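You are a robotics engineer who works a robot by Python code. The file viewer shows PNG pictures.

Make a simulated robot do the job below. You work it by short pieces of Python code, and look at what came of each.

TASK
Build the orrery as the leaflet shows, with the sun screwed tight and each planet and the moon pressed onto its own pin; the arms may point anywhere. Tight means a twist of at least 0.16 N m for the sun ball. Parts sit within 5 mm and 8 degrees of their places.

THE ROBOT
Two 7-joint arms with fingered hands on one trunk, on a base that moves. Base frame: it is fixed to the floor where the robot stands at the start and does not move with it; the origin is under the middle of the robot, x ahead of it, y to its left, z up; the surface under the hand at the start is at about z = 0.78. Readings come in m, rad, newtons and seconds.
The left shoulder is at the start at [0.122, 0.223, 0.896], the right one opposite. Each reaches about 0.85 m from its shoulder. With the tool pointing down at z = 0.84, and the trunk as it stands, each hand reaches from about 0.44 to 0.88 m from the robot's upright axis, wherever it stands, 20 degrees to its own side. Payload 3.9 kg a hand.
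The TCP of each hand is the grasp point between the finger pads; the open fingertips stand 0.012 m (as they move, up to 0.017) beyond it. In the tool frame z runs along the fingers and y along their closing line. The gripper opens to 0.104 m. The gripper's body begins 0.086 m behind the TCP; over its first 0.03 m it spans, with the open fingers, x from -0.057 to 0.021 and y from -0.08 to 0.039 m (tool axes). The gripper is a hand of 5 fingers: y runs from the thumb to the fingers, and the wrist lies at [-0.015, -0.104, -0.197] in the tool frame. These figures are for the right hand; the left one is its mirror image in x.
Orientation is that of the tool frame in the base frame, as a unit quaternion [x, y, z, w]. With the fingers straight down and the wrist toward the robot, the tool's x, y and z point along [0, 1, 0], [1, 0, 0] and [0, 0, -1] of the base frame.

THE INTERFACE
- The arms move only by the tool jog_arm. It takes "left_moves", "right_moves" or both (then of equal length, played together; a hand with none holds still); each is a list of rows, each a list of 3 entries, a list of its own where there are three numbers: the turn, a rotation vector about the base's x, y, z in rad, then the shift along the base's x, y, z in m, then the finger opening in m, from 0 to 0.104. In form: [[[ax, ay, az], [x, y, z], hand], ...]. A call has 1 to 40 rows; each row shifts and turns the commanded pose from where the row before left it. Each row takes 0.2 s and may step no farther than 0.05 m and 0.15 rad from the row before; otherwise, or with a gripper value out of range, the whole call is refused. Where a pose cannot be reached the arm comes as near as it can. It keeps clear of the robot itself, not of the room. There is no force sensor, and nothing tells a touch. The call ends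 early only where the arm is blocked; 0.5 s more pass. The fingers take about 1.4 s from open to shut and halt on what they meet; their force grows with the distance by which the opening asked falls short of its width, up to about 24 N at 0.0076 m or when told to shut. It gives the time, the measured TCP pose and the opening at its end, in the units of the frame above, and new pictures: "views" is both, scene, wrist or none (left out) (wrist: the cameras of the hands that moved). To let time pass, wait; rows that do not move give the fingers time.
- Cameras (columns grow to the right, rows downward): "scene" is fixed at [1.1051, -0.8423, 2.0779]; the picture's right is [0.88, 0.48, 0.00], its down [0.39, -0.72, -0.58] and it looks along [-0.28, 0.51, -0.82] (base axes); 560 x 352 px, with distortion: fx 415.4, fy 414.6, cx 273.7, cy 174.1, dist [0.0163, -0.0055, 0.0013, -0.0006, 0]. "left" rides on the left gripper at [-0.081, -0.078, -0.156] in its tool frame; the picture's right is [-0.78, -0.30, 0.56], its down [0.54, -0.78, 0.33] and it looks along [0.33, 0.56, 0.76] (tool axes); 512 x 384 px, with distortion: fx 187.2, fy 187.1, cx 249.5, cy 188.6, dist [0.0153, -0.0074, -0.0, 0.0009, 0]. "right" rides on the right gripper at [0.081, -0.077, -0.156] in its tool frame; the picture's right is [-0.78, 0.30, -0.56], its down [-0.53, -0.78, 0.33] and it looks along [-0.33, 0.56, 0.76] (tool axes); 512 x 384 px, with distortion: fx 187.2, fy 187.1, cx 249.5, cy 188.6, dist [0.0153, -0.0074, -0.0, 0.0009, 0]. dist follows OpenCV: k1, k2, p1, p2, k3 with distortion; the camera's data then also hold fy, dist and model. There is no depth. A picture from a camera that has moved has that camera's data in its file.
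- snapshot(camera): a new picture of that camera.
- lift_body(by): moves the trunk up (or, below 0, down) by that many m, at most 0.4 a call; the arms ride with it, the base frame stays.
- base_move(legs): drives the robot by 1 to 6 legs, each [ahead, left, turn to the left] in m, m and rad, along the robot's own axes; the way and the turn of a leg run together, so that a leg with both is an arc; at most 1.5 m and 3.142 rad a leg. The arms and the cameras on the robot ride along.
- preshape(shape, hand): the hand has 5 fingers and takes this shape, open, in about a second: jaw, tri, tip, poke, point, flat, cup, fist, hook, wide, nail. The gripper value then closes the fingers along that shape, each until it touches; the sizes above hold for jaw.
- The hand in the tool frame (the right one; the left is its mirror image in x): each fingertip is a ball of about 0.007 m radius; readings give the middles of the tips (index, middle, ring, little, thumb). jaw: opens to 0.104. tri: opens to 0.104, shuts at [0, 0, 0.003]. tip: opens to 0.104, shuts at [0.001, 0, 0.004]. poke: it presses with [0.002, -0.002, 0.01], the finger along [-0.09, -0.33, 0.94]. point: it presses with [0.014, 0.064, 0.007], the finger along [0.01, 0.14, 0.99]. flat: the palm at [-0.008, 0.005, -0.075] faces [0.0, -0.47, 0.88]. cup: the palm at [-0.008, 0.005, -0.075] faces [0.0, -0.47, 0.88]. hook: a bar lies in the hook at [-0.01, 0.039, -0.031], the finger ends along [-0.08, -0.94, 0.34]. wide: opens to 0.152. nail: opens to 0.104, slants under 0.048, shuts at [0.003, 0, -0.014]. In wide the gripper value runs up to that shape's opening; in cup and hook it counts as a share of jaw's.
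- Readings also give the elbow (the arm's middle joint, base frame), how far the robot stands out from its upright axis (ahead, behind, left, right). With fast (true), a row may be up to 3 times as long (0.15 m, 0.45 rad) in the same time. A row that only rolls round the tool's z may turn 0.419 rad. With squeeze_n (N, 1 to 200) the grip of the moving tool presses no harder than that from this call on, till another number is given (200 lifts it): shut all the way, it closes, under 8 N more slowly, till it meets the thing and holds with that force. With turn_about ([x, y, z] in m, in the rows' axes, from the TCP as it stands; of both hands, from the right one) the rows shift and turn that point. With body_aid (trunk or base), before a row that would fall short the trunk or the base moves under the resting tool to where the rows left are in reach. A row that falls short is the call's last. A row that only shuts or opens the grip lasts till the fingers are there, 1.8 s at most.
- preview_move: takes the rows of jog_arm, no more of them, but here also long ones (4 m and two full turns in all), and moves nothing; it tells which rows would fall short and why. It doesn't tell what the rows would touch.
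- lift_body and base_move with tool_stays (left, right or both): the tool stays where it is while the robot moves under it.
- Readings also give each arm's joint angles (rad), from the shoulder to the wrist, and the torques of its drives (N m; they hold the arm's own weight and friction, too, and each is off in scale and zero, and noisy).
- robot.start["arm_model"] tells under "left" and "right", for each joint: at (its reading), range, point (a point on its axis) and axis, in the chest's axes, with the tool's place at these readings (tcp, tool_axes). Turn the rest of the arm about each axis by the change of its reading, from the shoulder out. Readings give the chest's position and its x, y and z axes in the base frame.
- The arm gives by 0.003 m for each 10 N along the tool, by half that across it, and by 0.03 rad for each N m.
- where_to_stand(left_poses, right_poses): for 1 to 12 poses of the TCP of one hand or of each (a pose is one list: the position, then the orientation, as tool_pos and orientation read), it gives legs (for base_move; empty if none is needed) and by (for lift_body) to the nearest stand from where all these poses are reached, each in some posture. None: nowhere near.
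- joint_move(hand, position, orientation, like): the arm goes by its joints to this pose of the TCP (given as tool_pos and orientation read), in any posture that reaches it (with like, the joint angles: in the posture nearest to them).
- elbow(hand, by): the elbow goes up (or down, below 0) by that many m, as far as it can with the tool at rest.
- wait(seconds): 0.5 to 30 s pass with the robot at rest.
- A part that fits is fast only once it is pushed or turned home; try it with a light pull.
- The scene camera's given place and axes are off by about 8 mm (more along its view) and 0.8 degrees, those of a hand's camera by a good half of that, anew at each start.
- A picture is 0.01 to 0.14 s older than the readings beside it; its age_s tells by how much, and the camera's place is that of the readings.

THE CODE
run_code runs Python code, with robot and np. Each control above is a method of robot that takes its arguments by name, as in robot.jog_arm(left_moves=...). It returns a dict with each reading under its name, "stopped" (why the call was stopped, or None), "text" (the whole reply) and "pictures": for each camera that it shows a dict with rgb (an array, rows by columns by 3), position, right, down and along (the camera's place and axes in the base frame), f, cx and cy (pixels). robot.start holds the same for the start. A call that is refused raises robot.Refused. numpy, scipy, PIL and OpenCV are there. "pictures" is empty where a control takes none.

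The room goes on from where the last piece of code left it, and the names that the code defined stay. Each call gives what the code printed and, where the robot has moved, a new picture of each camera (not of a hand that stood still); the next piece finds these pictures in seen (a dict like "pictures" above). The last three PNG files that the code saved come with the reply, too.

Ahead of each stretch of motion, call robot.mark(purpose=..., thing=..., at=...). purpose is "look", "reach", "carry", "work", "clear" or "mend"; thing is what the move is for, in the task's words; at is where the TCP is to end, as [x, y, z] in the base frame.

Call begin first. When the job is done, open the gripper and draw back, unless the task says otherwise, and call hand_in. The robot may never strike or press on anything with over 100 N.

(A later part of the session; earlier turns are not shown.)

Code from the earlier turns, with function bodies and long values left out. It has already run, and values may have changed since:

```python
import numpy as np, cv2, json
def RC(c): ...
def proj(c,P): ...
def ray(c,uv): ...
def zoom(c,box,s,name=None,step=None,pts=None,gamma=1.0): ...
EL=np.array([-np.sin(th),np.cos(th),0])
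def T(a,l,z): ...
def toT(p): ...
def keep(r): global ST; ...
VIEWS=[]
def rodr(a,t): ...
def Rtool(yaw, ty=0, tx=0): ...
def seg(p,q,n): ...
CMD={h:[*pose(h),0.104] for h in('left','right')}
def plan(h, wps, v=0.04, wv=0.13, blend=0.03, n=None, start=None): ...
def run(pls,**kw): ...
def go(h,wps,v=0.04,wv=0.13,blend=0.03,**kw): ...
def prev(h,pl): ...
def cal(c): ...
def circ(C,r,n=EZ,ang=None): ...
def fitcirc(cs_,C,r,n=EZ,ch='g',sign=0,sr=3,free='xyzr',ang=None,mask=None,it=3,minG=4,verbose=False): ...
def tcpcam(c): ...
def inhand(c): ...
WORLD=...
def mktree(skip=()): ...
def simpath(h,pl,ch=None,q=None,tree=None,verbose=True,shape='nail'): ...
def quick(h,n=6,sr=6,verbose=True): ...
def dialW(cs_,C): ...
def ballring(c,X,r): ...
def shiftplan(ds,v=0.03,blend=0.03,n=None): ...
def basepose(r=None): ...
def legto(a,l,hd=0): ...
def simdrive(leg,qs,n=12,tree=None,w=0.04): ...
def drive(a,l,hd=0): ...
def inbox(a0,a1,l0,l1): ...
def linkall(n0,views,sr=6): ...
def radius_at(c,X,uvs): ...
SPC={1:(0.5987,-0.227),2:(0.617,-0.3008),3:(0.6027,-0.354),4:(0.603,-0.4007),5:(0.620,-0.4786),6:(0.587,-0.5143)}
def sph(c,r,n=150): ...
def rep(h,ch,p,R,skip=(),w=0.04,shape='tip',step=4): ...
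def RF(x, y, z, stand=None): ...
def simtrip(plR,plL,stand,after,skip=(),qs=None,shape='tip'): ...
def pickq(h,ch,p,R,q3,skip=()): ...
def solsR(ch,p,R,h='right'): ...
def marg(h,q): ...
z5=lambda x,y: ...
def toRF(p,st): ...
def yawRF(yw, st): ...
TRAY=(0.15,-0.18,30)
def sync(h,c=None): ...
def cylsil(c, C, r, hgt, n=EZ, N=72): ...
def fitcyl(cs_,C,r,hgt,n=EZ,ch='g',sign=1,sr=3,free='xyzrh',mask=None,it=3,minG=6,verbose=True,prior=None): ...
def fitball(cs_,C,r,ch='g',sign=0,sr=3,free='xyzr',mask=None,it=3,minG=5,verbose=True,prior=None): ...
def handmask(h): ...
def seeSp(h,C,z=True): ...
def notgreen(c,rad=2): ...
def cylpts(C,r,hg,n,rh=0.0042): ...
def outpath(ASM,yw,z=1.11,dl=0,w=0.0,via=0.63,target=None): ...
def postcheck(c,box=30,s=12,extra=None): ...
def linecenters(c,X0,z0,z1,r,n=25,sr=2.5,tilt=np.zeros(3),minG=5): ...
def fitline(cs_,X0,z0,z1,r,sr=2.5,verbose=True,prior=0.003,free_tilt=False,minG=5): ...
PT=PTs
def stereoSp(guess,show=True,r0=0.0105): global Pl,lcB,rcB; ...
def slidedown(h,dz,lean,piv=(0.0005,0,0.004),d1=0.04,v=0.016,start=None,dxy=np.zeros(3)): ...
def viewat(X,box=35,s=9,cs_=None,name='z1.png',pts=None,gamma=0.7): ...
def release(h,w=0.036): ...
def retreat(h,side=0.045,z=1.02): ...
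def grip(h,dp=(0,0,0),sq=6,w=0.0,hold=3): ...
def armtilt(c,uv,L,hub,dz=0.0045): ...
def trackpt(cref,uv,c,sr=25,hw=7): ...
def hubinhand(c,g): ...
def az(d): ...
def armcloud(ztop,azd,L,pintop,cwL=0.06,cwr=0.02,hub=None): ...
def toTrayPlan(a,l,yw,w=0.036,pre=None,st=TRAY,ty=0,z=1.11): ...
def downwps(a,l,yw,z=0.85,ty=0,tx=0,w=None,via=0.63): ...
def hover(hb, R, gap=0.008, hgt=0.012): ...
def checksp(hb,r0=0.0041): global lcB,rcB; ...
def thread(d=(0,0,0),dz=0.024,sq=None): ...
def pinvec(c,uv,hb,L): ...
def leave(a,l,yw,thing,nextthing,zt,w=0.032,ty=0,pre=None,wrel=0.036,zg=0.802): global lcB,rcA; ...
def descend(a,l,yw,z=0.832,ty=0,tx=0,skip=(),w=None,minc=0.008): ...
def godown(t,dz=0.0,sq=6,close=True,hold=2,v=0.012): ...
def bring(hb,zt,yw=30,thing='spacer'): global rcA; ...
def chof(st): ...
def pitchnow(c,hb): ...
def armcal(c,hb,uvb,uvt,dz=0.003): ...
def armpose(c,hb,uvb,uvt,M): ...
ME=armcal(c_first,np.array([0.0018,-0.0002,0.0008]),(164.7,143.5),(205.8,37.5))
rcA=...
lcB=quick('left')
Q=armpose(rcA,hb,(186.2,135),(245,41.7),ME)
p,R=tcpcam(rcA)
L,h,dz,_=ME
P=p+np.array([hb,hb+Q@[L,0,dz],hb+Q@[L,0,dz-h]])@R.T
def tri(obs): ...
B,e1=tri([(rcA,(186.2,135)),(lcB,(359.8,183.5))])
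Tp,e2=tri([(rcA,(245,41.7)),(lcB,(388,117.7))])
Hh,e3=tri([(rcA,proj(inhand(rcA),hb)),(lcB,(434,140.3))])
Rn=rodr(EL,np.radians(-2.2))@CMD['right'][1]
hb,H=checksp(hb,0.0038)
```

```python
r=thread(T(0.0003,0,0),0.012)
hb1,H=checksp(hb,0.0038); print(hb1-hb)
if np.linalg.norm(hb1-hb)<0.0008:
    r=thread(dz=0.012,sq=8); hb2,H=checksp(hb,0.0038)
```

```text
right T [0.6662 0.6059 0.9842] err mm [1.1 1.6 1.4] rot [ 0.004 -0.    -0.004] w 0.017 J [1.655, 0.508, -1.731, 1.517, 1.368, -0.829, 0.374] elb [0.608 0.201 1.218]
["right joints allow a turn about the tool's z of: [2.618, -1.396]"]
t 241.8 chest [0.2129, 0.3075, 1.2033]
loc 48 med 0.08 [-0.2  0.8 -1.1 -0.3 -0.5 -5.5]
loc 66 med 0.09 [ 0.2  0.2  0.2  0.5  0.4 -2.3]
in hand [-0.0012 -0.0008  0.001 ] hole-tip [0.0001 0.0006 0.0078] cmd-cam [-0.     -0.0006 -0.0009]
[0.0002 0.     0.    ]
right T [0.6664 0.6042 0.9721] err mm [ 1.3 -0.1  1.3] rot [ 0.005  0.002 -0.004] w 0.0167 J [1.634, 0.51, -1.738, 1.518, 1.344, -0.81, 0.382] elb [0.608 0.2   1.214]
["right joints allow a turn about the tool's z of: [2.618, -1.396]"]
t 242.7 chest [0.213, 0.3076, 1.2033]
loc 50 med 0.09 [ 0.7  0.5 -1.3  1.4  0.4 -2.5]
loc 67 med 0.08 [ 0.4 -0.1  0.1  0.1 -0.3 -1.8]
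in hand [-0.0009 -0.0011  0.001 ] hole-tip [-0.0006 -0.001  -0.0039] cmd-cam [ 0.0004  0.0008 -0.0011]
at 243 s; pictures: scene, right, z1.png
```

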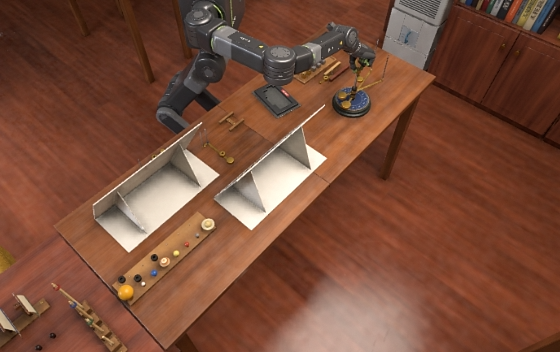

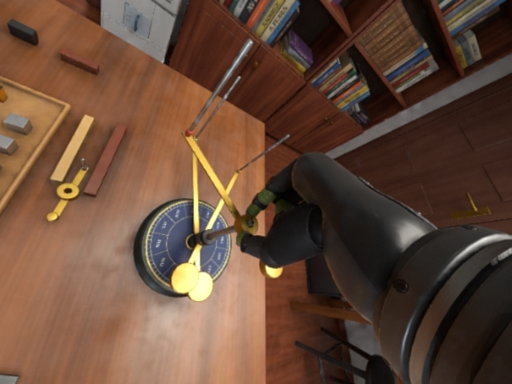

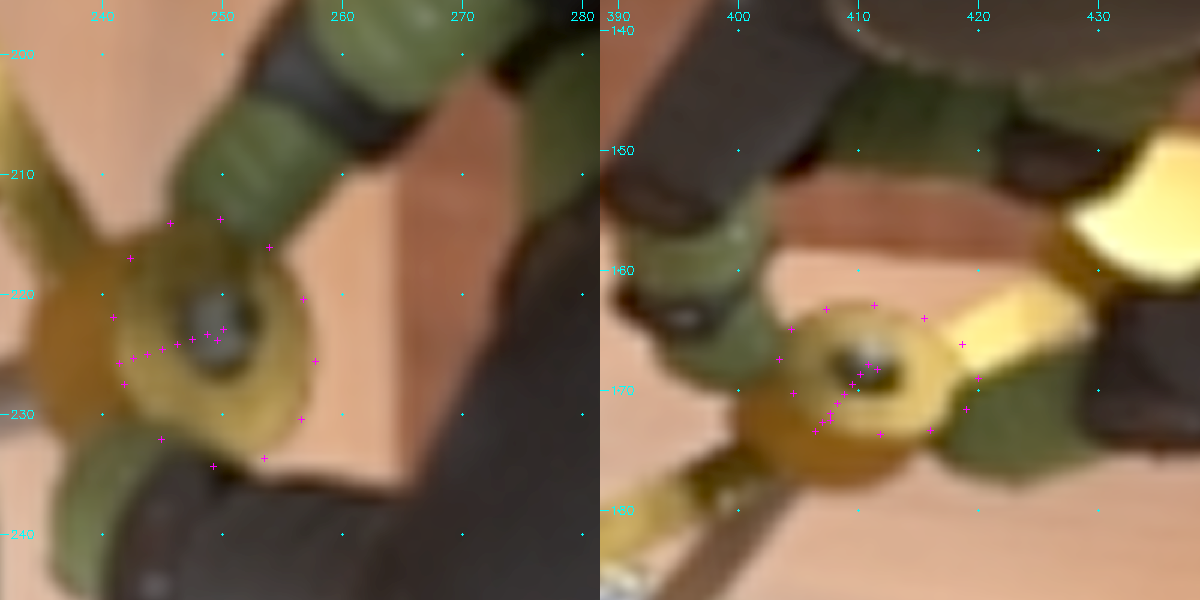

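```python
pl=slidedown('right',0.085,24,piv=(0.0,0,0.004),d1=0.045)
simpath('right',pl,tree=mktree(('post','base')),shape='tip')
r=run({'right':pl},squeeze_n=5)
rcB=quick('right'); lcB=quick('left')
o=fitcirc([rcB,lcB],np.r_[PT[:2],0.887],0.0108,sign=-1,free='z',sr=3,verbose=True)
viewat(np.r_[PT[:2],0.88],30,10,pts=circ(o[0],0.0107)[0][::6])
WORLD['E']=armcloud(0.887,134.5,0.112,0.99,0.05,0.014); OT=mktree()
p,R,w=CMD['right']
for yw,ty in ((75,0),(75,-8),(85,-8),(60,-8)):
    print(yw,ty)
    wps=toTrayPlan(*SPC[4],yw,w=0.032,ty=ty)
    plR=release('right')+plan('right',wps,start=(p,R,0.036))
    o=simtrip(plR,None,TRAY,{'right':downwps(*SPC[4],yw,0.802,ty=ty)},skip=('sp4',))
```

```text
sim right 10 err 0.0000 lim 0.85(j3) fore:47 tips:19 curl:48 thenar:75 [ 1.32  0.48 -1.55  1.16  1.87 -0.76 -0.17] [0.597 0.205 1.123]
right T [0.6666 0.604  0.8875] err mm [-0.   0.2  2. ] rot [ 0.01   0.003 -0.004] w 0.0164 J [1.307, 0.489, -1.524, 1.168, 1.855, -0.768, -0.155] elb [0.596 0.203 1.122]
["right joints allow a turn about the tool's z of: [2.269, -0.698]"]
t 244.9 chest [0.214, 0.3077, 1.2049]
loc 51 med 0.08 [ 0.6 -1.2 -0.8 -5.4  1.7 -4.3]
loc 60 med 0.09 [ 0.5 -0.2  0.2 -0.1 -0.1 -1.9]
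circ [0.6659 0.6032 0.8869] r 0.0108 tilt [0. 0.] n [62, 57] med 0.40
75 0
sim right 19 err 0.0000 lim 0.57(j4) fore:46 tips:5 curl:11 thenar:33 body:13 roll:54 [ 1.71  1.79 -1.33  1.94  2.05 -1.38 -0.6 ] [ 0.398 -0.13   1.203]
drive right  tcp [ 0.635 -0.401  1.11 ]
drive left  tcp [0.472 0.243 1.097]
sim right 10 err 0.0000 lim 0.41(j3) fore:71 wrist:78 tips:12 curl:10 thenar:60 body:42 roll:73 cam:21 [ 1.44  1.68 -2.15  1.89  2.14 -0.41 -1.19] [ 0.418 -0.657  1.197]
75 -8
sim right 19 err 0.0000 lim 0.47(j4) fore:46 tips:5 curl:11 thenar:33 body:13 roll:54 [ 1.75  1.84 -1.34  2.04  1.95 -1.31 -0.6 ] [ 0.383 -0.135  1.199]
drive right  tcp [ 0.635 -0.401  1.11 ]
drive left  tcp [0.472 0.243 1.097]
sim right 10 err 0.0000 lim 0.36(j3) fore:51 wrist:52 tips:12 curl:16 thenar:60 body:48 roll:74 cam:1 [ 1.46  1.73 -2.2   1.98  1.8  -0.27 -0.97] [ 0.405 -0.663  1.198]
85 -8
sim right 19 err 0.0000 lim 0.54(j4) fore:46 tips:5 curl:11 thenar:33 body:13 roll:54 [ 1.71  1.81 -1.32  1.97  2.05 -1.36 -0.8 ] [ 0.392 -0.132  1.203]
drive right  tcp [ 0.635 -0.401  1.11 ]
drive left  tcp [0.472 0.243 1.097]
sim right 10 err 0.0000 lim 0.39(j3) fore:64 wrist:70 tips:12 curl:15 thenar:59 body:48 roll:78 cam:18 [ 1.45  1.7  -2.17  1.92  2.12 -0.39 -1.4 ] [ 0.413 -0.66   1.198]
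60 -8
sim right 19 err 0.0000 lim 0.37(j4) fore:46 tips:5 curl:11 thenar:33 body:13 roll:54 [ 1.8   1.87 -1.36  2.14  1.78 -1.29 -0.27] [ 0.376 -0.138  1.193]
drive right  tcp [ 0.635 -0.401  1.11 ]
drive left  tcp [0.472 0.243 1.097]
sim right 10 err 0.0001 lim 0.21(j3) fore:29 wrist:26 tips:6 curl:16 thenar:63 body:48 roll:51 cam:-5 [ 1.61  1.77 -2.36  2.07  0.9  -0.27  0.08] [ 0.392 -0.668  1.19 ]
at 245 s; pictures: scene, right, z1.png
```

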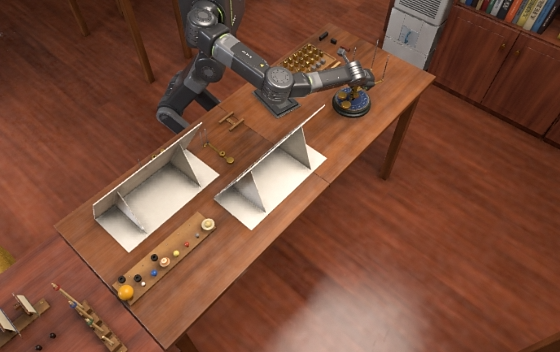

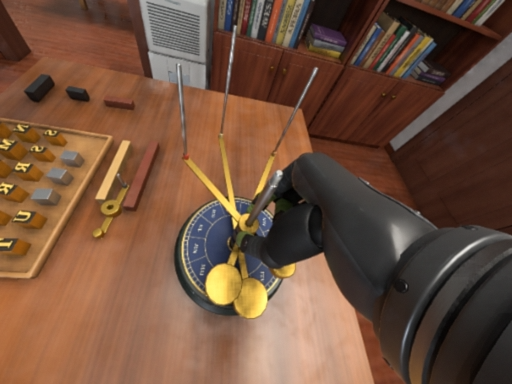

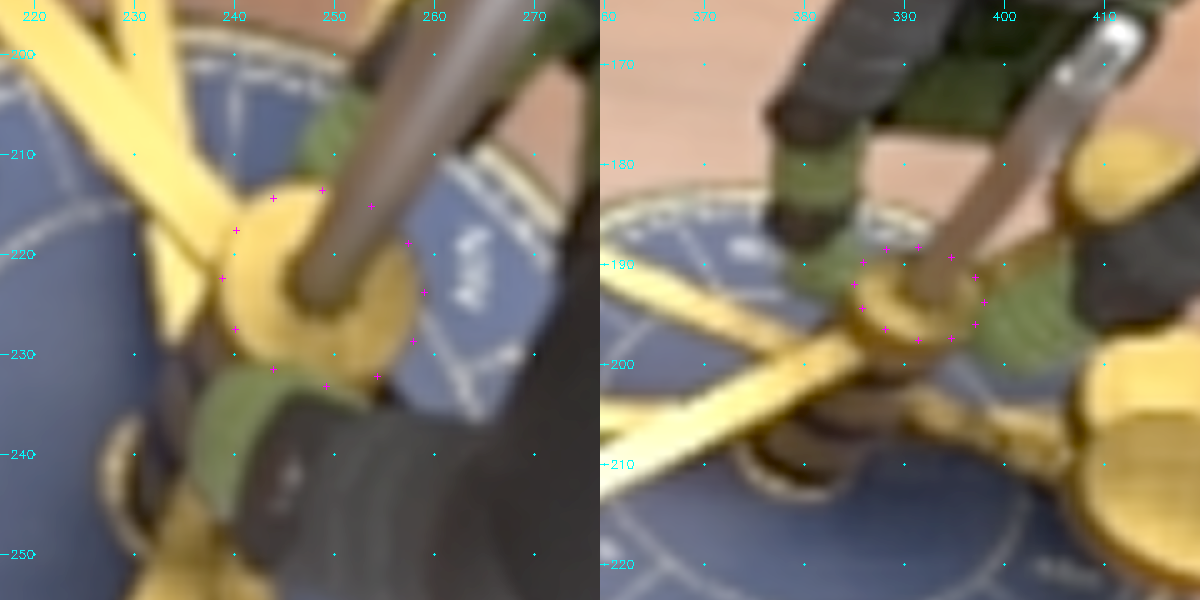

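```python
leave(*SPC[4],82,'Mars arm','spacer',0.887)
pl=plan('right',[(T(0.635,SPC[4][1],0.90),Rtool(82),None),(T(*SPC[4],0.832),None,None)]); simpath('right',pl,shape='tip')
r=run({'right':pl})
rcB,C,t=seeSp('right',T(*SPC[4],0.8012))
```

```text
right T [0.6413 0.1416 1.1119] err mm [-0.1  0.8  1.9] rot [ 0.007  0.005 -0.004] w 0.0303 J [1.66, 1.747, -1.267, 1.881, 2.115, -1.438, -0.702] elb [ 0.415 -0.126  1.202]
["right joints allow a turn about the tool's z of: [1.92, -1.222]"]
t 250.7 chest [0.2111, 0.306, 1.2001]
loc 63 med 0.09 [-0.7  0.8  0.1 -1.2 -0.2 -0.3]
circ [0.6659 0.6032 0.8862] r 0.0108 tilt [0. 0.] n [62] med 0.10
leg [-0.274 -0.462 -0.009] now [ 0.1534 -0.1785  0.    ] hd 30.5 None
left [0.4695 0.2409 1.0996] err [ 3.3 -6.1  2.8] [-0.001 -0.001 -0.002] 0.03
right [ 0.641  -0.3982  1.1107] err [ 0.6 -3.3  0.7] [0.006 0.001 0.   ] 0.0303
t 254.3 chest [0.0832, -0.2184, 1.2009]
loc 17 med 0.07 [-0.8 -0.7  3.2  1.2 -0.1  1.9]
sim right 9 err 0.0000 lim 0.57(j4) tips:21 curl:37 body:72 cam:27 [ 1.36  1.74 -1.96  1.92  2.12 -0.58 -1.22] [ 0.41  -0.665  1.201]
right T [ 0.6021 -0.4032  0.8342] err mm [-0.9 -2.5  2.2] rot [0.    0.    0.001] w 0.0303 J [1.3, 1.761, -1.888, 1.946, 2.122, -0.581, -1.216] elb [ 0.409 -0.668  1.202]
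["right joints allow a turn about the tool's z of: [0.349, -2.793]"]
t 256.5 chest [0.0847, -0.2186, 1.1964]
loc 8 med 0.09 [ 0.5 -0.3  0.4 -0.1  1.8  0.8]
circ [ 0.6027 -0.4038  0.8012] r 0.0041 tilt [0. 0.] n [72] med 0.10
in tool [-0.0021 -0.0007  0.0319] tcp [ 0.6007 -0.4029  0.8331] tips [-0.0003  0.0234  0.0035 -0.0004 -0.0248  0.0026]
at 257 s; pictures: scene, right, left, z3.png, z1.png
```

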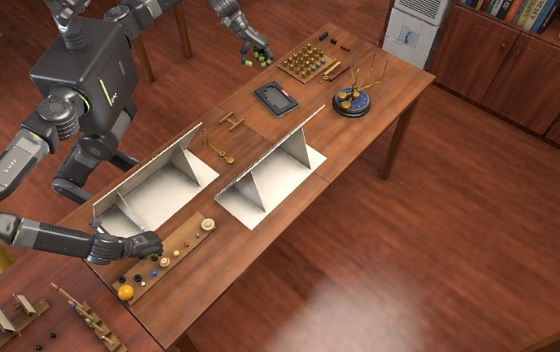

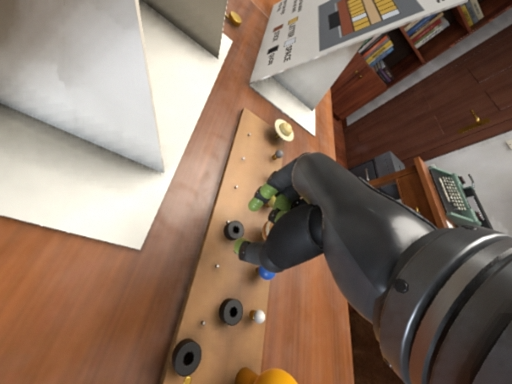

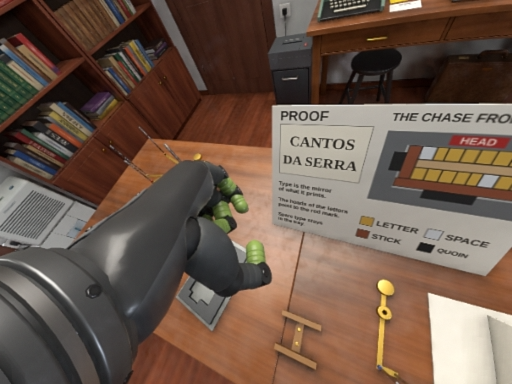

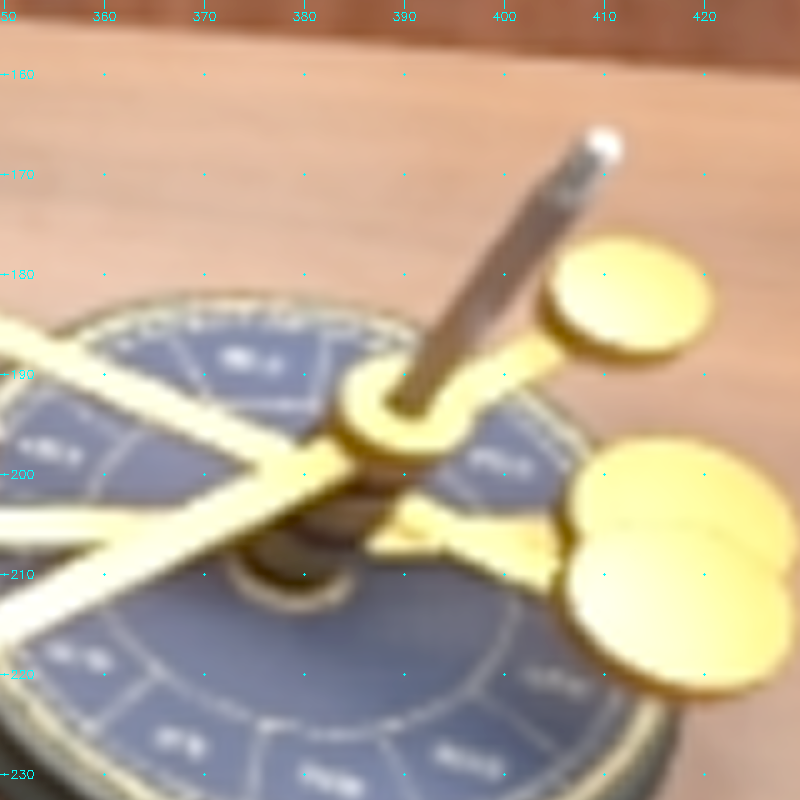

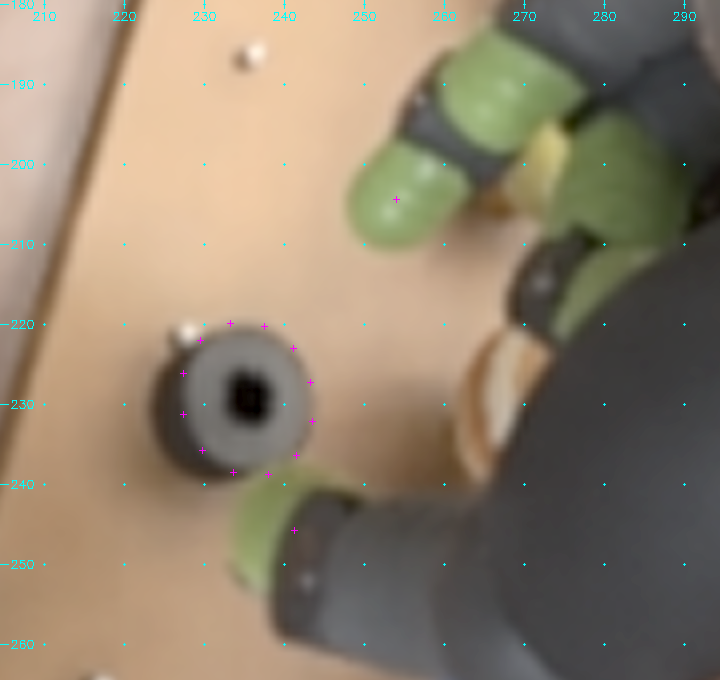

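```python
r=godown(t+np.array([0.0003,0,0]),-0.0005)
rc2,C2,t2=seeSp('right',C)
```

```text
right T [ 0.6048 -0.4024  0.8042] err mm [ 0.1 -0.8  3.6] rot [0.    0.    0.001] w 0.0149 J [1.283, 1.693, -1.963, 1.88, 2.21, -0.504, -1.325] elb [ 0.428 -0.659  1.192]
["right joints allow a turn about the tool's z of: [0.175, -2.967]"]
t 259.8 chest [0.0848, -0.2185, 1.1963]
few 2
circ [ 0.6042 -0.4035  0.8012] r 0.0041 tilt [0. 0.] n [72] med 0.15
in tool [ 0.0001 -0.0013  0.0011] tcp [ 0.6044 -0.4022  0.8023] tips [ 0.0011  0.0145  0.0036 -0.0001 -0.0162  0.003 ]
at 260 s; pictures: scene, right, z1.png
```

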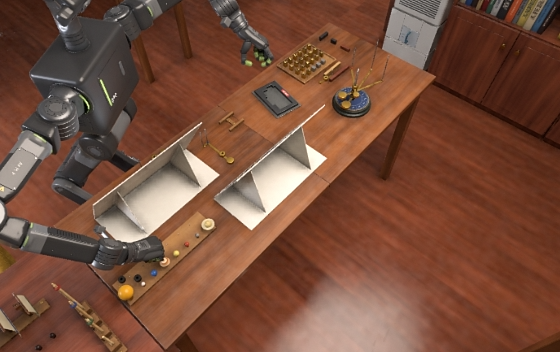

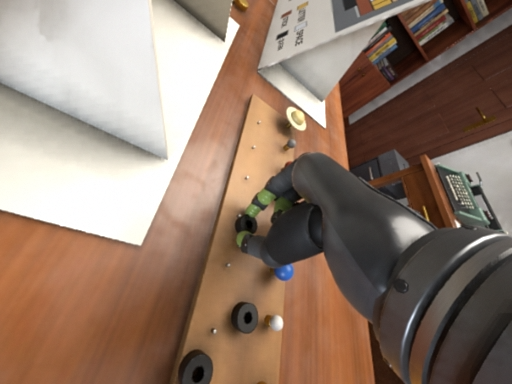

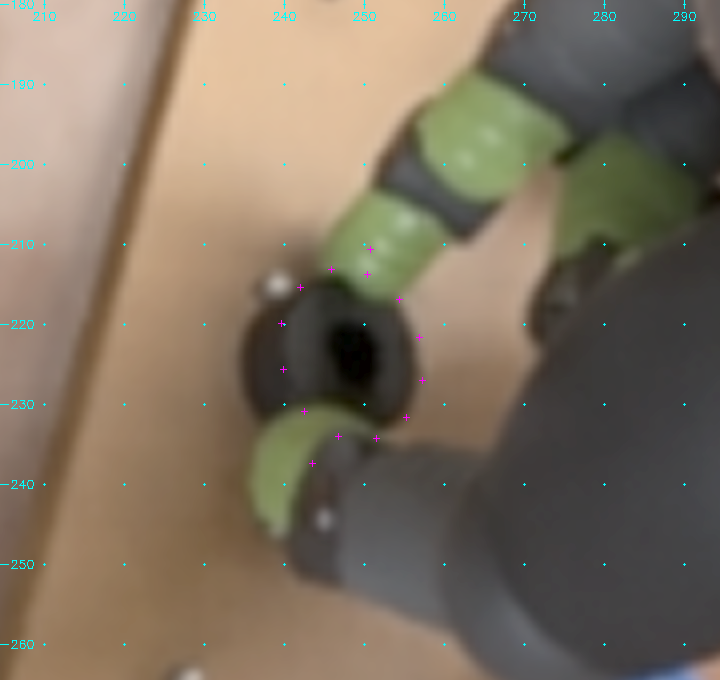

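```python
WORLD.pop('sp4'); OT=mktree()
hb,H=bring(t2+np.array([0,0,0.0005]),0.899)
```

```text
sim right 21 err 0.0000 lim 0.47(j4) tips:13 curl:21 thenar:66 body:57 cam:37 [ 1.75  0.36 -1.44  1.48  1.12 -1.48  1.11] [ 0.595 -0.293  1.246]
drive right tips:79 curl:99 tcp [0.666 0.603 1.11 ]
drive left  tcp [0.468 0.778 1.099]
sim right 5 err 0.0000 lim 0.55(j6) tips:20 curl:42 [ 1.57  0.39 -1.55  1.55  0.95 -1.34  1.22] [0.595 0.235 1.188]
right T [0.6671 0.0675 1.1125] err mm [-0.  -1.8  2.5] rot [-0.003  0.002  0.004] w 0.0143 J [1.724, 0.374, -1.433, 1.501, 1.103, -1.48, 1.112] elb [ 0.598 -0.294  1.251]
["right joints allow a turn about the tool's z of: [1.571, -1.92]"]
t 265.2 chest [0.0846, -0.2169, 1.2066]
in hand [-0.0008 -0.0009  0.0016] 0.0143
leg [ 0.268  0.467 -0.009] now [0.1451 0.3553 0.    ] hd 29.8 None
left [0.4665 0.7789 1.0968] err [ 3.   2.2 -0. ] [-0.003  0.001  0.006] 0.03
right [0.6612 0.6028 1.1125] err [-0.7  6.4  2.5] [-0.004  0.001  0.01 ] 0.0138
t 268.8 chest [0.2039, 0.307, 1.2069]
loc 41 med 0.09 [ 0.6  0.2  0.2 -0.6  0.2 -0.8]
right T [0.6675 0.6046 0.9977] err mm [1.3 0.3 1.2] rot [-0.004  0.001  0.006] w 0.0138 J [1.538, 0.387, -1.529, 1.529, 0.925, -1.332, 1.204] elb [0.589 0.231 1.188]
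["right joints allow a turn about the tool's z of: [1.745, -1.92]"]
t 270.1 chest [0.2036, 0.305, 1.2069]
loc 45 med 0.07 [ 0.8  0.3 -1.4 -0.4  0.8 -2.1]
loc 64 med 0.10 [-0.3  0.4 -0.1  0.3 -1.1 -2.9]
in hand [0.0002 0.0001 0.0016] hole-tip [0.0001 0.0006 0.0201] cmd-cam [ 0.0002  0.0007 -0.0001]
at 270 s; pictures: scene, right, left, z1.png
```

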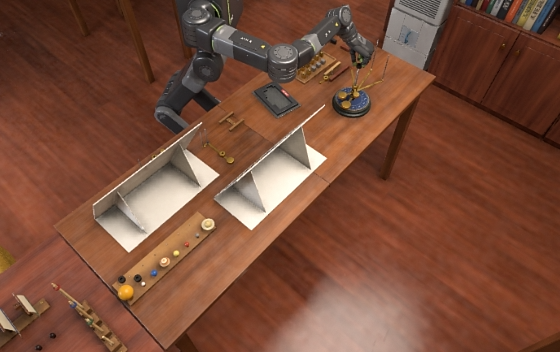

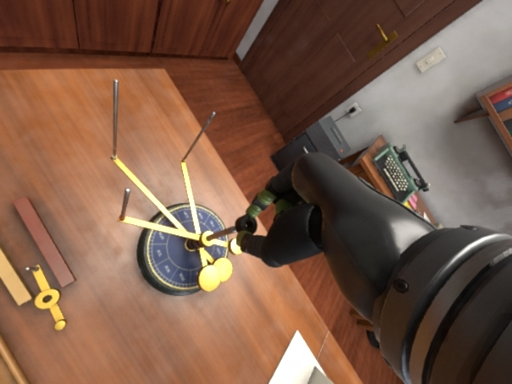

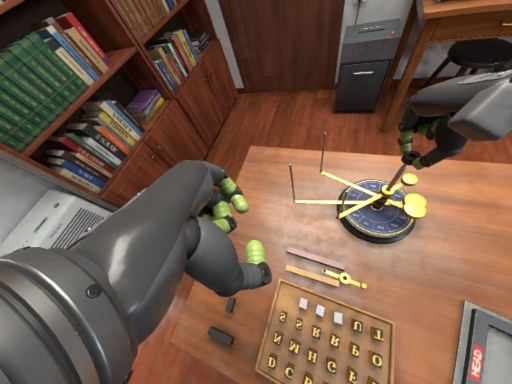

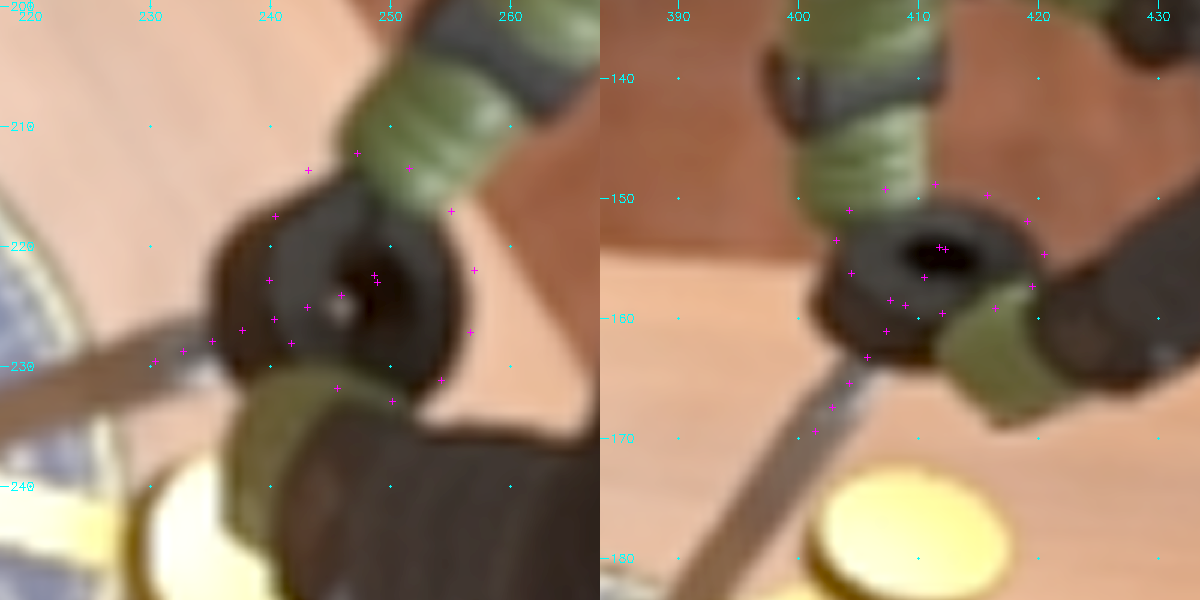

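```python
r=thread(T(0.0002,0,0),0.024)
hb_,H=checksp(hb)
```

```text
right T [0.6678 0.6039 0.9714] err mm [ 1.3 -0.5 -1.1] rot [-0.002  0.001  0.006] w 0.0138 J [1.494, 0.387, -1.545, 1.522, 0.883, -1.3, 1.22] elb [0.593 0.235 1.175]
["right joints allow a turn about the tool's z of: [1.745, -1.92]"]
t 271.8 chest [0.2032, 0.3051, 1.2069]
loc 39 med 0.06 [ 1.  -1.1 -1.6  2.   0.2 -1.4]
loc 65 med 0.10 [-0.1  0.  -0.1 -0.4 -1.2 -2.4]
in hand [0.0002 0.0028 0.0016] hole-tip [ 0.0029  0.0018 -0.0043] cmd-cam [-0.0001  0.0009  0.0003]
at 272 s; pictures: scene, right, z1.png
```

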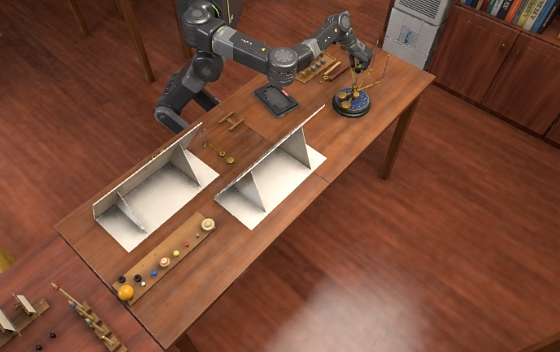

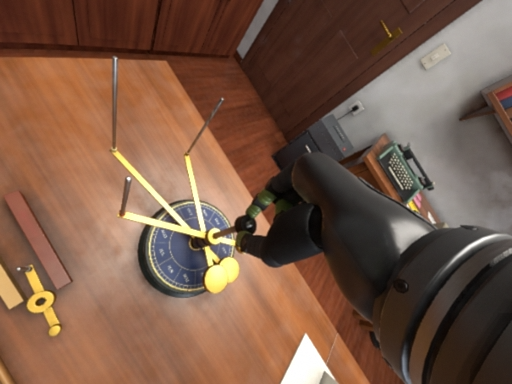

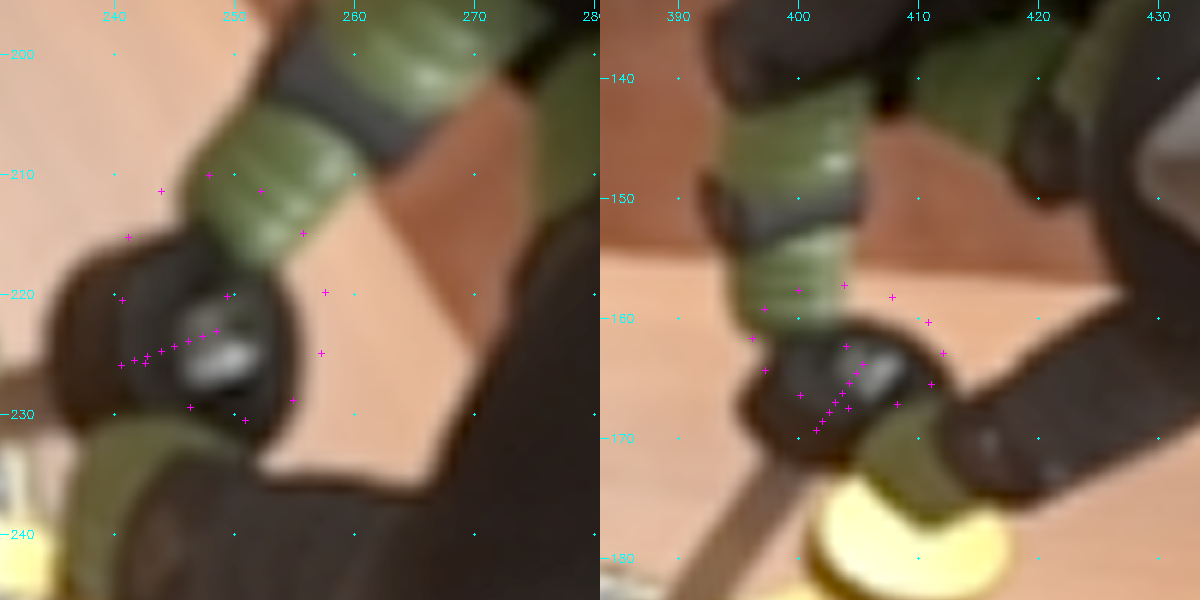

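```python
pl=slidedown('right',0.072,22)
simpath('right',pl,tree=mktree(('post','base')),shape='tip')
r=run({'right':pl})
rcB=quick('right'); lcB=quick('left')
viewat(np.r_[PT[:2],0.895],30,10,pts=circ(np.r_[PT[:2],0.899],0.0107)[0][::6])
# Earth arm from earlier views
cands=[c for c in VIEWS[-45:] if c['cam']!='scene' and 'dv' in c]
good=[]
for c in cands:
    uv=proj(cal(c),T(0.454,0.043,0.7925)); d=np.linalg.norm(cal(c)['position']-T(0.454,0.043,0.7925))
    if 20<uv[0]<490 and 20<uv[1]<365 and (T(0.454,0.043,0.7925)-cal(c)['position'])@cal(c)['along']>0: print(c['id'],c['cam'],np.round(uv),round(d,2))
```

```text
sim right 9 err 0.0002 lim 0.78(j6) tips:8 curl:30 thenar:73 body:61 [ 1.24  0.54 -1.47  1.53  0.82 -0.87  1.31] [0.584 0.176 1.111]
right T [0.6685 0.603  0.9005] err mm [ 1.3 -0.   0.5] rot [-0.     0.001 -0.002] w 0.0154 J [1.262, 0.546, -1.484, 1.536, 0.831, -0.866, 1.314] elb [0.584 0.174 1.116]
["right joints allow a turn about the tool's z of: [1.92, -0.524]"]
t 274.3 chest [0.2021, 0.3051, 1.2059]
loc 27 med 0.04 [-0.4 -0.1  0.5  1.2 -0.6 -0.6]
loc 61 med 0.10 [-0.4  0.8  0.4 -0.8 -0.3 -3. ]
103 right [151.  94.] 0.66
114 right [246. 327.] 0.39
115 right [324. 361.] 0.27
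116 right [327. 363.] 0.26
136 right [168.  91.] 0.7
at 274 s; pictures: scene, right, z1.png
```

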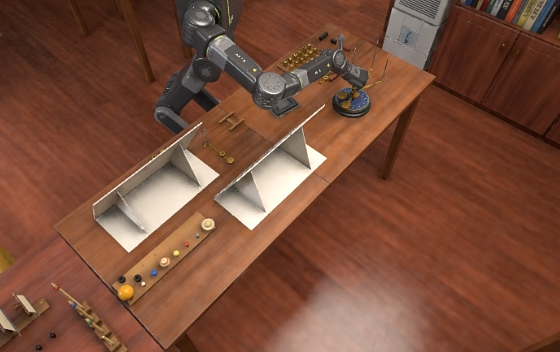

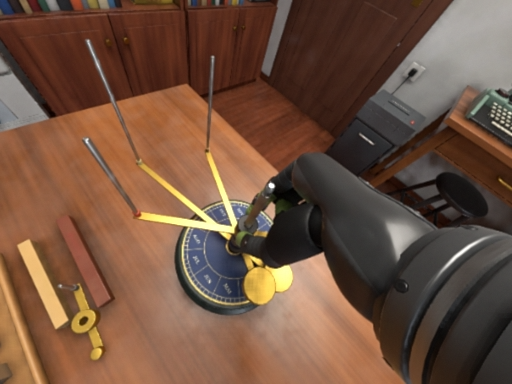

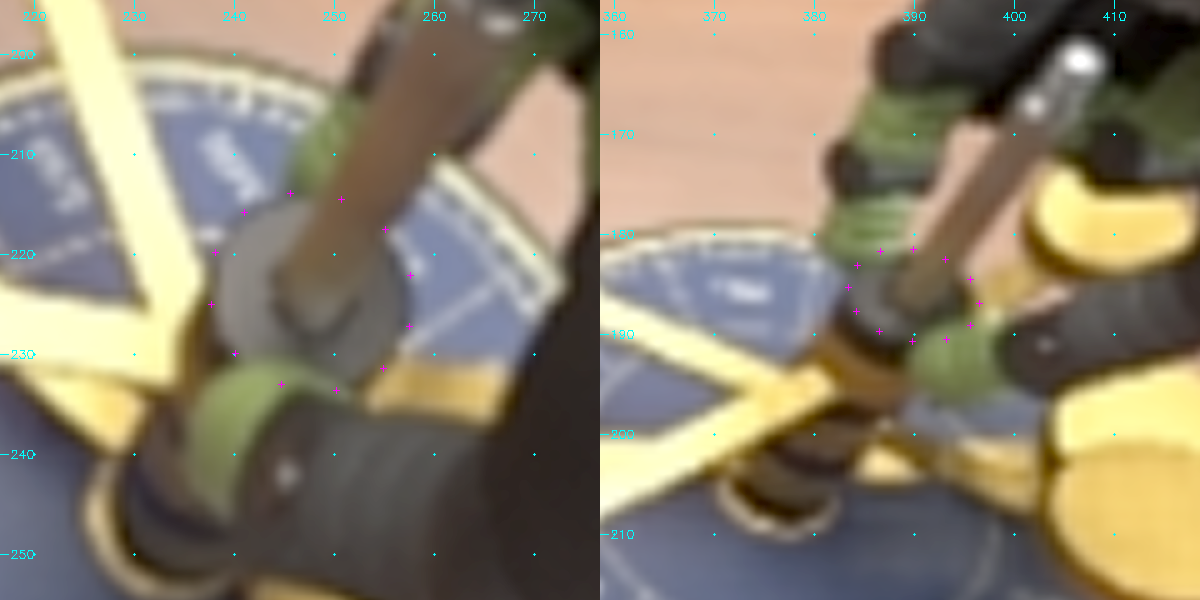

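```python
HD=fitcirc([VIEWS[114],VIEWS[115]],T(0.454,0.043,0.7925),0.0108,sign=0,free='xy',sr=4,verbose=True)[0]
WORLD['Dp']=np.vstack([seg(T(0.37,0.045,0.785),T(0.37,0.045,0.872),30),seg(T(0.369,0.019,0.785),T(0.369,0.019,0.872),30),circ(T(0.498,0.042,0.793),0.013)[0][::4]])
p,R,w=CMD['right']
for SD,yw in (((0.0,0.22,0),-60),((0.0,0.22,-10),-60),((0.0,0.25,-10),-70),((0.0,0.18,0),-50)):
    print(SD,yw)
    tg=RF(*toRF(np.r_[HD[:2]+T(0,0.04,0)[:2],0.96],SD)); print(np.round(toT(tg),3),yawRF(yw,SD))
    wps=retreat('right',z=0.95)+[(tg,Rtool(yawRF(yw,SD)),None)]
    plR=release('right')+plan('right',wps,start=(p,R,0.036))
    ch,q,o=simtrip(plR,None,SD,{'right':[(HD+[0,0,0.07],Rtool(yw),None),(HD,None,None)]},skip=('D',))
```

```text
circ [0.4549 0.0456 0.7925] r 0.0108 tilt [0. 0.] n [72, 72] med 0.23
(0.0, 0.22, 0) -60
[0.607 0.465 0.96 ] -30.22799861828462
sim right 13 err 0.0001 lim 0.00(j6) tips:12 curl:12 thenar:32 body:15 roll:60 [ 1.49  0.45 -1.6   1.84  1.02 -2.01  2.36] [0.593 0.213 1.174]
drive right upper:79 fore:89 tips:58 curl:64 body:73 tcp [0.455 0.086 0.96 ]
drive left  tcp [0.487 0.427 1.099]
sim right 6 err 0.0000 lim 0.03(j6) fore:71 tips:12 curl:31 thenar:60 body:28 roll:44 [ 1.23  0.49 -1.8   1.68  0.75 -1.7   2.39] [ 0.294 -0.138  1.098]
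(0.0, 0.22, -10) -60
[0.581 0.543 0.96 ] -20.22799861828462
sim right 12 err 0.0001 lim 0.00(j6) tips:12 curl:12 thenar:32 body:15 roll:60 [ 1.43  0.24 -1.53  1.69  0.91 -2.01  2.2 ] [0.575 0.278 1.155]
drive right upper:73 fore:83 tips:70 curl:64 body:73 tcp [0.455 0.086 0.96 ]
drive left  tcp [0.516 0.339 1.099]
sim right 6 err 0.0000 lim 0.03(j6) tips:12 curl:31 thenar:60 body:28 roll:44 [ 1.19  0.3  -1.72  1.52  0.67 -1.69  2.23] [ 0.252 -0.127  1.078]
(0.0, 0.25, -10) -70
[0.6  0.52 0.96] -30.22799861828462
sim right 13 err 0.0001 lim 0.00(j6) tips:12 curl:12 thenar:32 body:15 roll:60 [ 1.48  0.28 -1.59  1.65  1.02 -2.01  2.33] [0.581 0.267 1.172]
drive right upper:91 tips:61 curl:71 body:79 tcp [0.455 0.086 0.96 ]
drive left  tcp [0.516 0.369 1.099]
sim right 6 err 0.0000 lim 0.03(j6) tips:16 curl:32 thenar:64 body:30 roll:52 [ 1.24  0.32 -1.77  1.48  0.78 -1.7   2.35] [ 0.255 -0.104  1.093]
(0.0, 0.18, 0) -50
[0.587 0.499 0.96 ] -20.22799861828462
sim right 12 err 0.0001 lim 0.00(j6) tips:12 curl:12 thenar:32 body:15 roll:60 [ 1.44  0.38 -1.55  1.84  0.93 -2.01  2.22] [0.587 0.236 1.158]
drive right upper:63 fore:73 tips:71 curl:59 body:68 tcp [0.455 0.086 0.96 ]
drive left  tcp [0.487 0.387 1.099]
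sim right 6 err 0.0000 lim 0.03(j6) fore:66 tips:7 curl:30 thenar:53 body:27 roll:37 [ 1.19  0.43 -1.75  1.69  0.65 -1.7   2.27] [ 0.296 -0.161  1.083]
at 274 s; pictures: none, as the robot has not moved
```

```python
SD=(0.0,0.25,-10); ywD=-66
tg=RF(*toRF(np.r_[HD[:2]+T(0,0.05,0)[:2],0.95],SD))
wps=retreat('right',z=0.95)+[(tg,Rtool(yawRF(ywD,SD),12),None)]
plR=release('right')+plan('right',wps,start=(p,R,0.036))
ch,q,o=simtrip(plR,None,SD,{'right':[(HD+T(0,0.015,0.07),Rtool(ywD),None),(HD,None,None)]},skip=('D',))
prev('right',plR)
robot.mark(purpose='clear',thing='spacer',at=[float(x) for x in tg])
r=run({'right':plR},squeeze_n=200)
assert not r['stopped']
robot.mark(purpose='reach',thing='Earth arm',at=[float(x) for x in HD])
r=drive(*SD)
rcA=quick('right'); sync('right',rcA)
HD=fitcirc([rcA],HD,0.0108,sign=0,free='xy',sr=4,verbose=True)[0]
viewat(HD,60,6,cs_=[rcA],pts=circ(HD,0.0108)[0][::6])
```

```text
sim right 12 err 0.0001 lim 0.01(j6) tips:12 curl:12 thenar:32 body:15 roll:60 [ 1.31  0.35 -1.46  1.84  0.72 -2.    2.35] [0.578 0.239 1.12 ]
drive right upper:44 fore:54 tips:63 curl:73 body:81 tcp [0.455 0.096 0.95 ]
drive left  tcp [0.516 0.369 1.099]
sim right 6 err 0.0000 lim 0.03(j6) tips:15 curl:33 thenar:64 body:29 roll:49 [ 1.13  0.35 -1.63  1.51  0.63 -1.74  2.22] [ 0.239 -0.111  1.066]
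every row is in reach
right T [0.5946 0.5265 0.9504] err mm [ 1.1 -1.2  0.4] rot [ 0.004 -0.001  0.001] w 0.0348 J [1.379, 0.367, -1.539, 1.852, 0.787, -1.95, 2.417] elb [0.583 0.237 1.141]
["right joints allow a turn about the tool's z of: [0.698, -2.094]"]
t 278.3 chest [0.2022, 0.3054, 1.2064]
leg [-0.164 -0.08  -0.694] now [0.002  0.2518 0.    ] hd -9.9 None
left [0.5162 0.3648 1.0988] err [ 0.1 -7.9  2. ] [-0.003 -0.001 -0.001] 0.03
right [0.4546 0.0912 0.9508] err [-2.5 -6.7  0.8] [ 0.002 -0.006 -0.003] 0.0348
t 280.4 chest [0.0355, 0.2516, 1.2066]
loc 113 med 0.06 [-3.9 -0.4 -2.8  0.7  1.  -2.9]
circ [0.4548 0.0455 0.7925] r 0.0108 tilt [0. 0.] n [72] med 0.12
at 280 s; pictures: scene, right, left, z1.png
```

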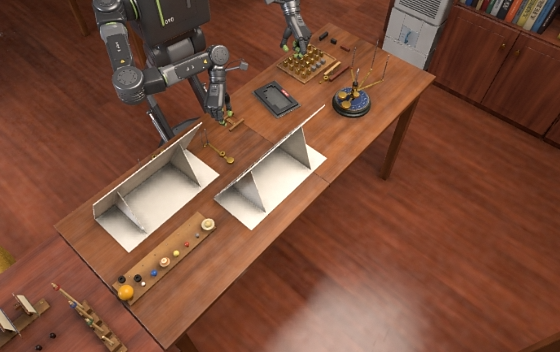

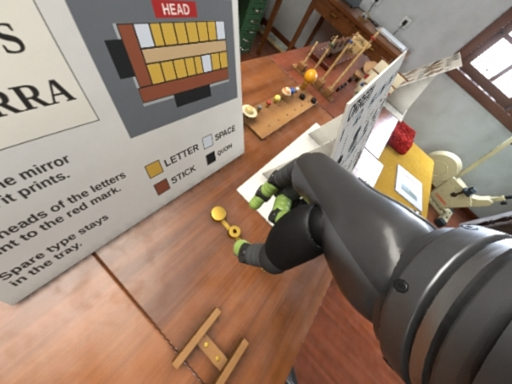

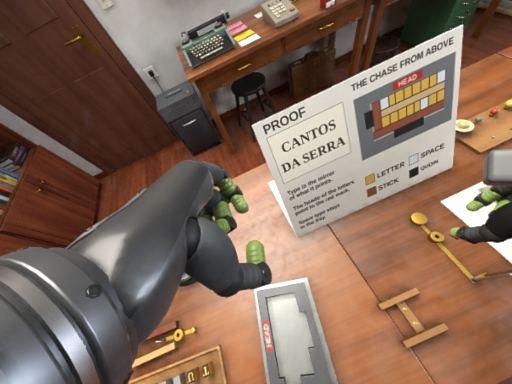

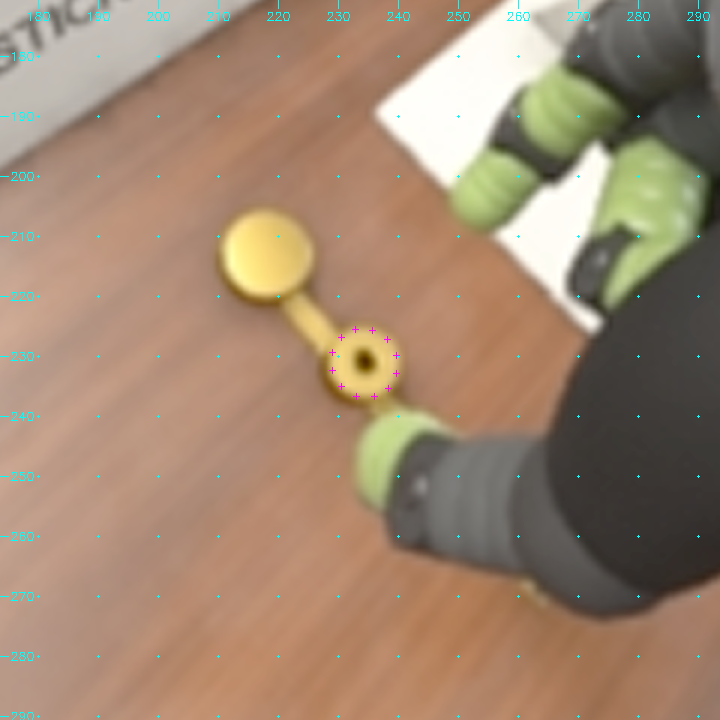

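```python
print(np.array(ST['right_fingertips']))
ywD=-78; R=Rtool(ywD)
tgt=HD+R@np.array([0.0006,0,0])
pl=plan('right',[(tgt+T(0,0.012,0.085),R,0.034),(tgt+[0,0,0.02],None,None)],v=0.035)
pl+=[(tgt+[0,0,z],R,0.034) for z in (0.012,0.007,0.004)]
simpath('right',pl,tree=mktree(('D',)),shape='tip'); prev('right',pl)
```

```text
[[ 0.0007  0.0258  0.0038]
 [-0.0087 -0.0041 -0.0475]
 [-0.0256 -0.0073 -0.0552]
 [-0.0366 -0.0073 -0.0614]
 [ 0.     -0.0266  0.0031]]
sim right 9 err 0.0001 lim 0.05(j6) tips:19 curl:30 thenar:69 body:32 roll:62 [ 1.17  0.28 -1.66  1.41  0.76 -1.8   2.39] [ 0.25  -0.093  1.076]
every row is in reach
at 280 s; pictures: scene
```

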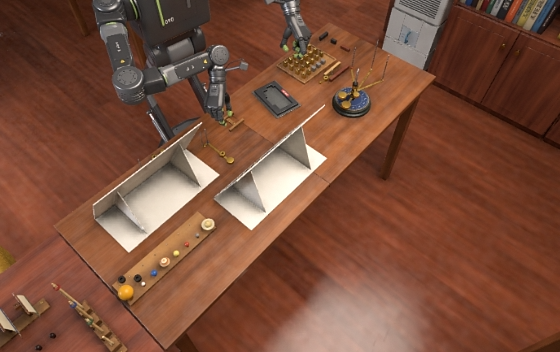

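```python
r=run({'right':pl})
rcB=quick('right'); lcB=quick('left')
H2=fitcirc([rcB],HD,0.0038,sign=1,free='xy',sr=4,verbose=True)[0]
p,R=tcpcam(rcB); t=(H2-p)@R; print(t, rcB['tips'][[0,4]])
viewat(H2,45,7,cs_=[rcB,lcB],pts=circ(H2,0.0108)[0][::6])
```

```text
right T [0.4561 0.0436 0.7952] err mm [ 0.7 -2.  -1.3] rot [ 0.004 -0.002 -0.002] w 0.0334 J [1.274, 0.281, -1.799, 1.438, 0.885, -1.726, 2.471] elb [ 0.266 -0.094  1.102]
["right joints allow a turn about the tool's z of: [1.047, -2.094]"]
t 282.4 chest [0.0383, 0.251, 1.2062]
loc 22 med 0.07 [-1.7 -1.  -1.2 -2.5  3.  -1.2]
loc 188 med 0.04 [-0.1  0.7 -0.1  0.5  0.2  0.4]
circ [0.4547 0.045  0.7925] r 0.0038 tilt [0. 0.] n [72] med 0.11
[-0.0003 -0.0011  0.0037] [[-0.0001  0.0249  0.0046]
 [ 0.0006 -0.026   0.0035]]
at 282 s; pictures: scene, right, z1.png
```

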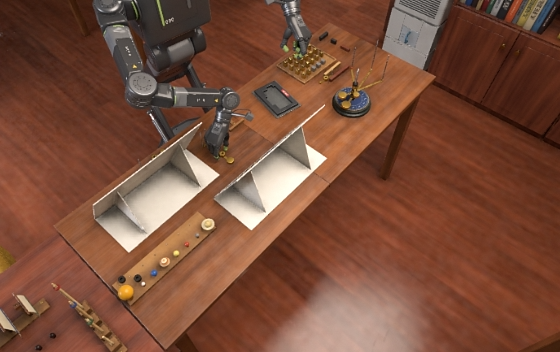

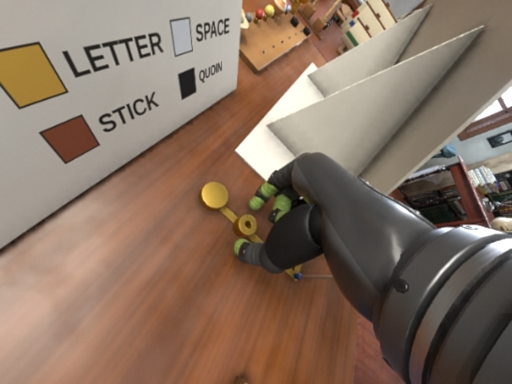

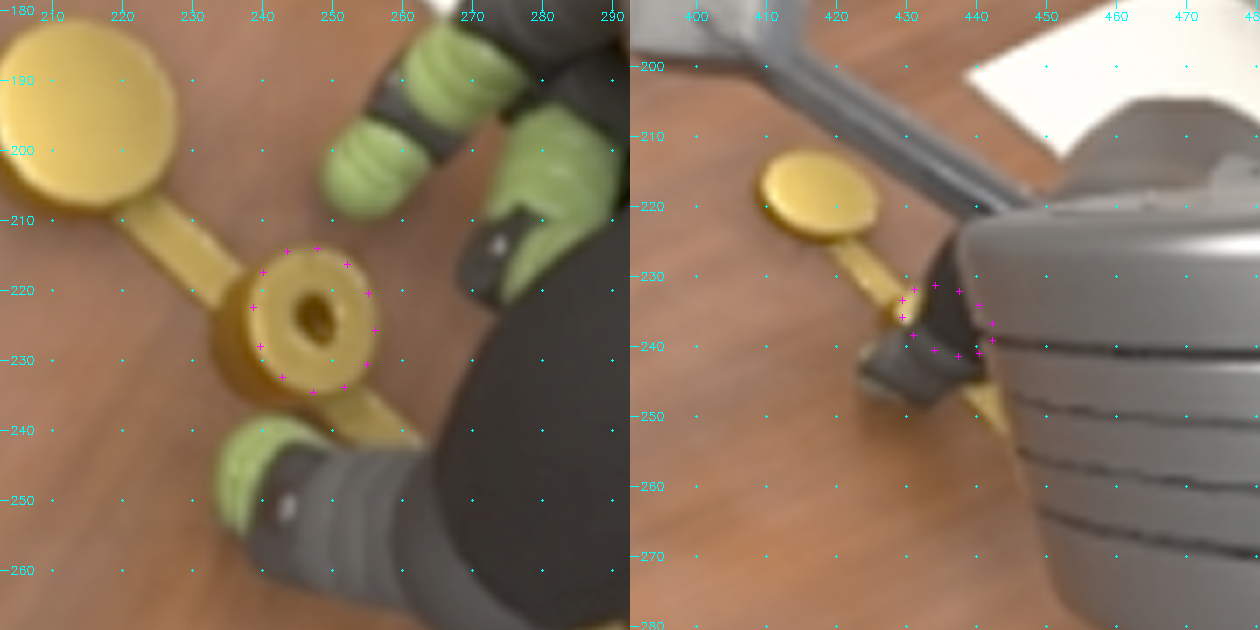

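```python
p,R,w=CMD['right']; d=R@np.array([0.0004,-0.0004,0.003])
r=run({'right':[(p+d,R,w),(p+d,R,w)]+[(p+d,R,0.0)]*5},squeeze_n=12)
rc0=quick('right')
hb=hubinhand(rc0,np.array([-0.0007,-0.0007,0.0008])); print(hb, toT(tcpcam(rc0)[0]),rc0['tips'][[0,4]])
zoom(rc0,(190,170,350,300),7,'z1.png',10,gamma=0.7);
```

```text
right T [0.4563 0.0435 0.793 ] err mm [ 0.6 -2.5 -0.5] rot [ 0.004 -0.002 -0.002] w 0.0154 J [1.269, 0.278, -1.801, 1.429, 0.881, -1.721, 2.471] elb [ 0.264 -0.094  1.098]
["right joints allow a turn about the tool's z of: [1.047, -2.094]"]
t 284.9 chest [0.0383, 0.2511, 1.2062]
loc 21 med 0.08 [-0.6 -1.2 -1.2 -1.4  1.1 -0.6]
[ 0.0001 -0.0002  0.0008] [0.4556 0.0442 0.793 ] [[-0.0002  0.0121  0.0042]
 [ 0.0004 -0.0182  0.0024]]
at 285 s; pictures: scene, right, z1.png
```

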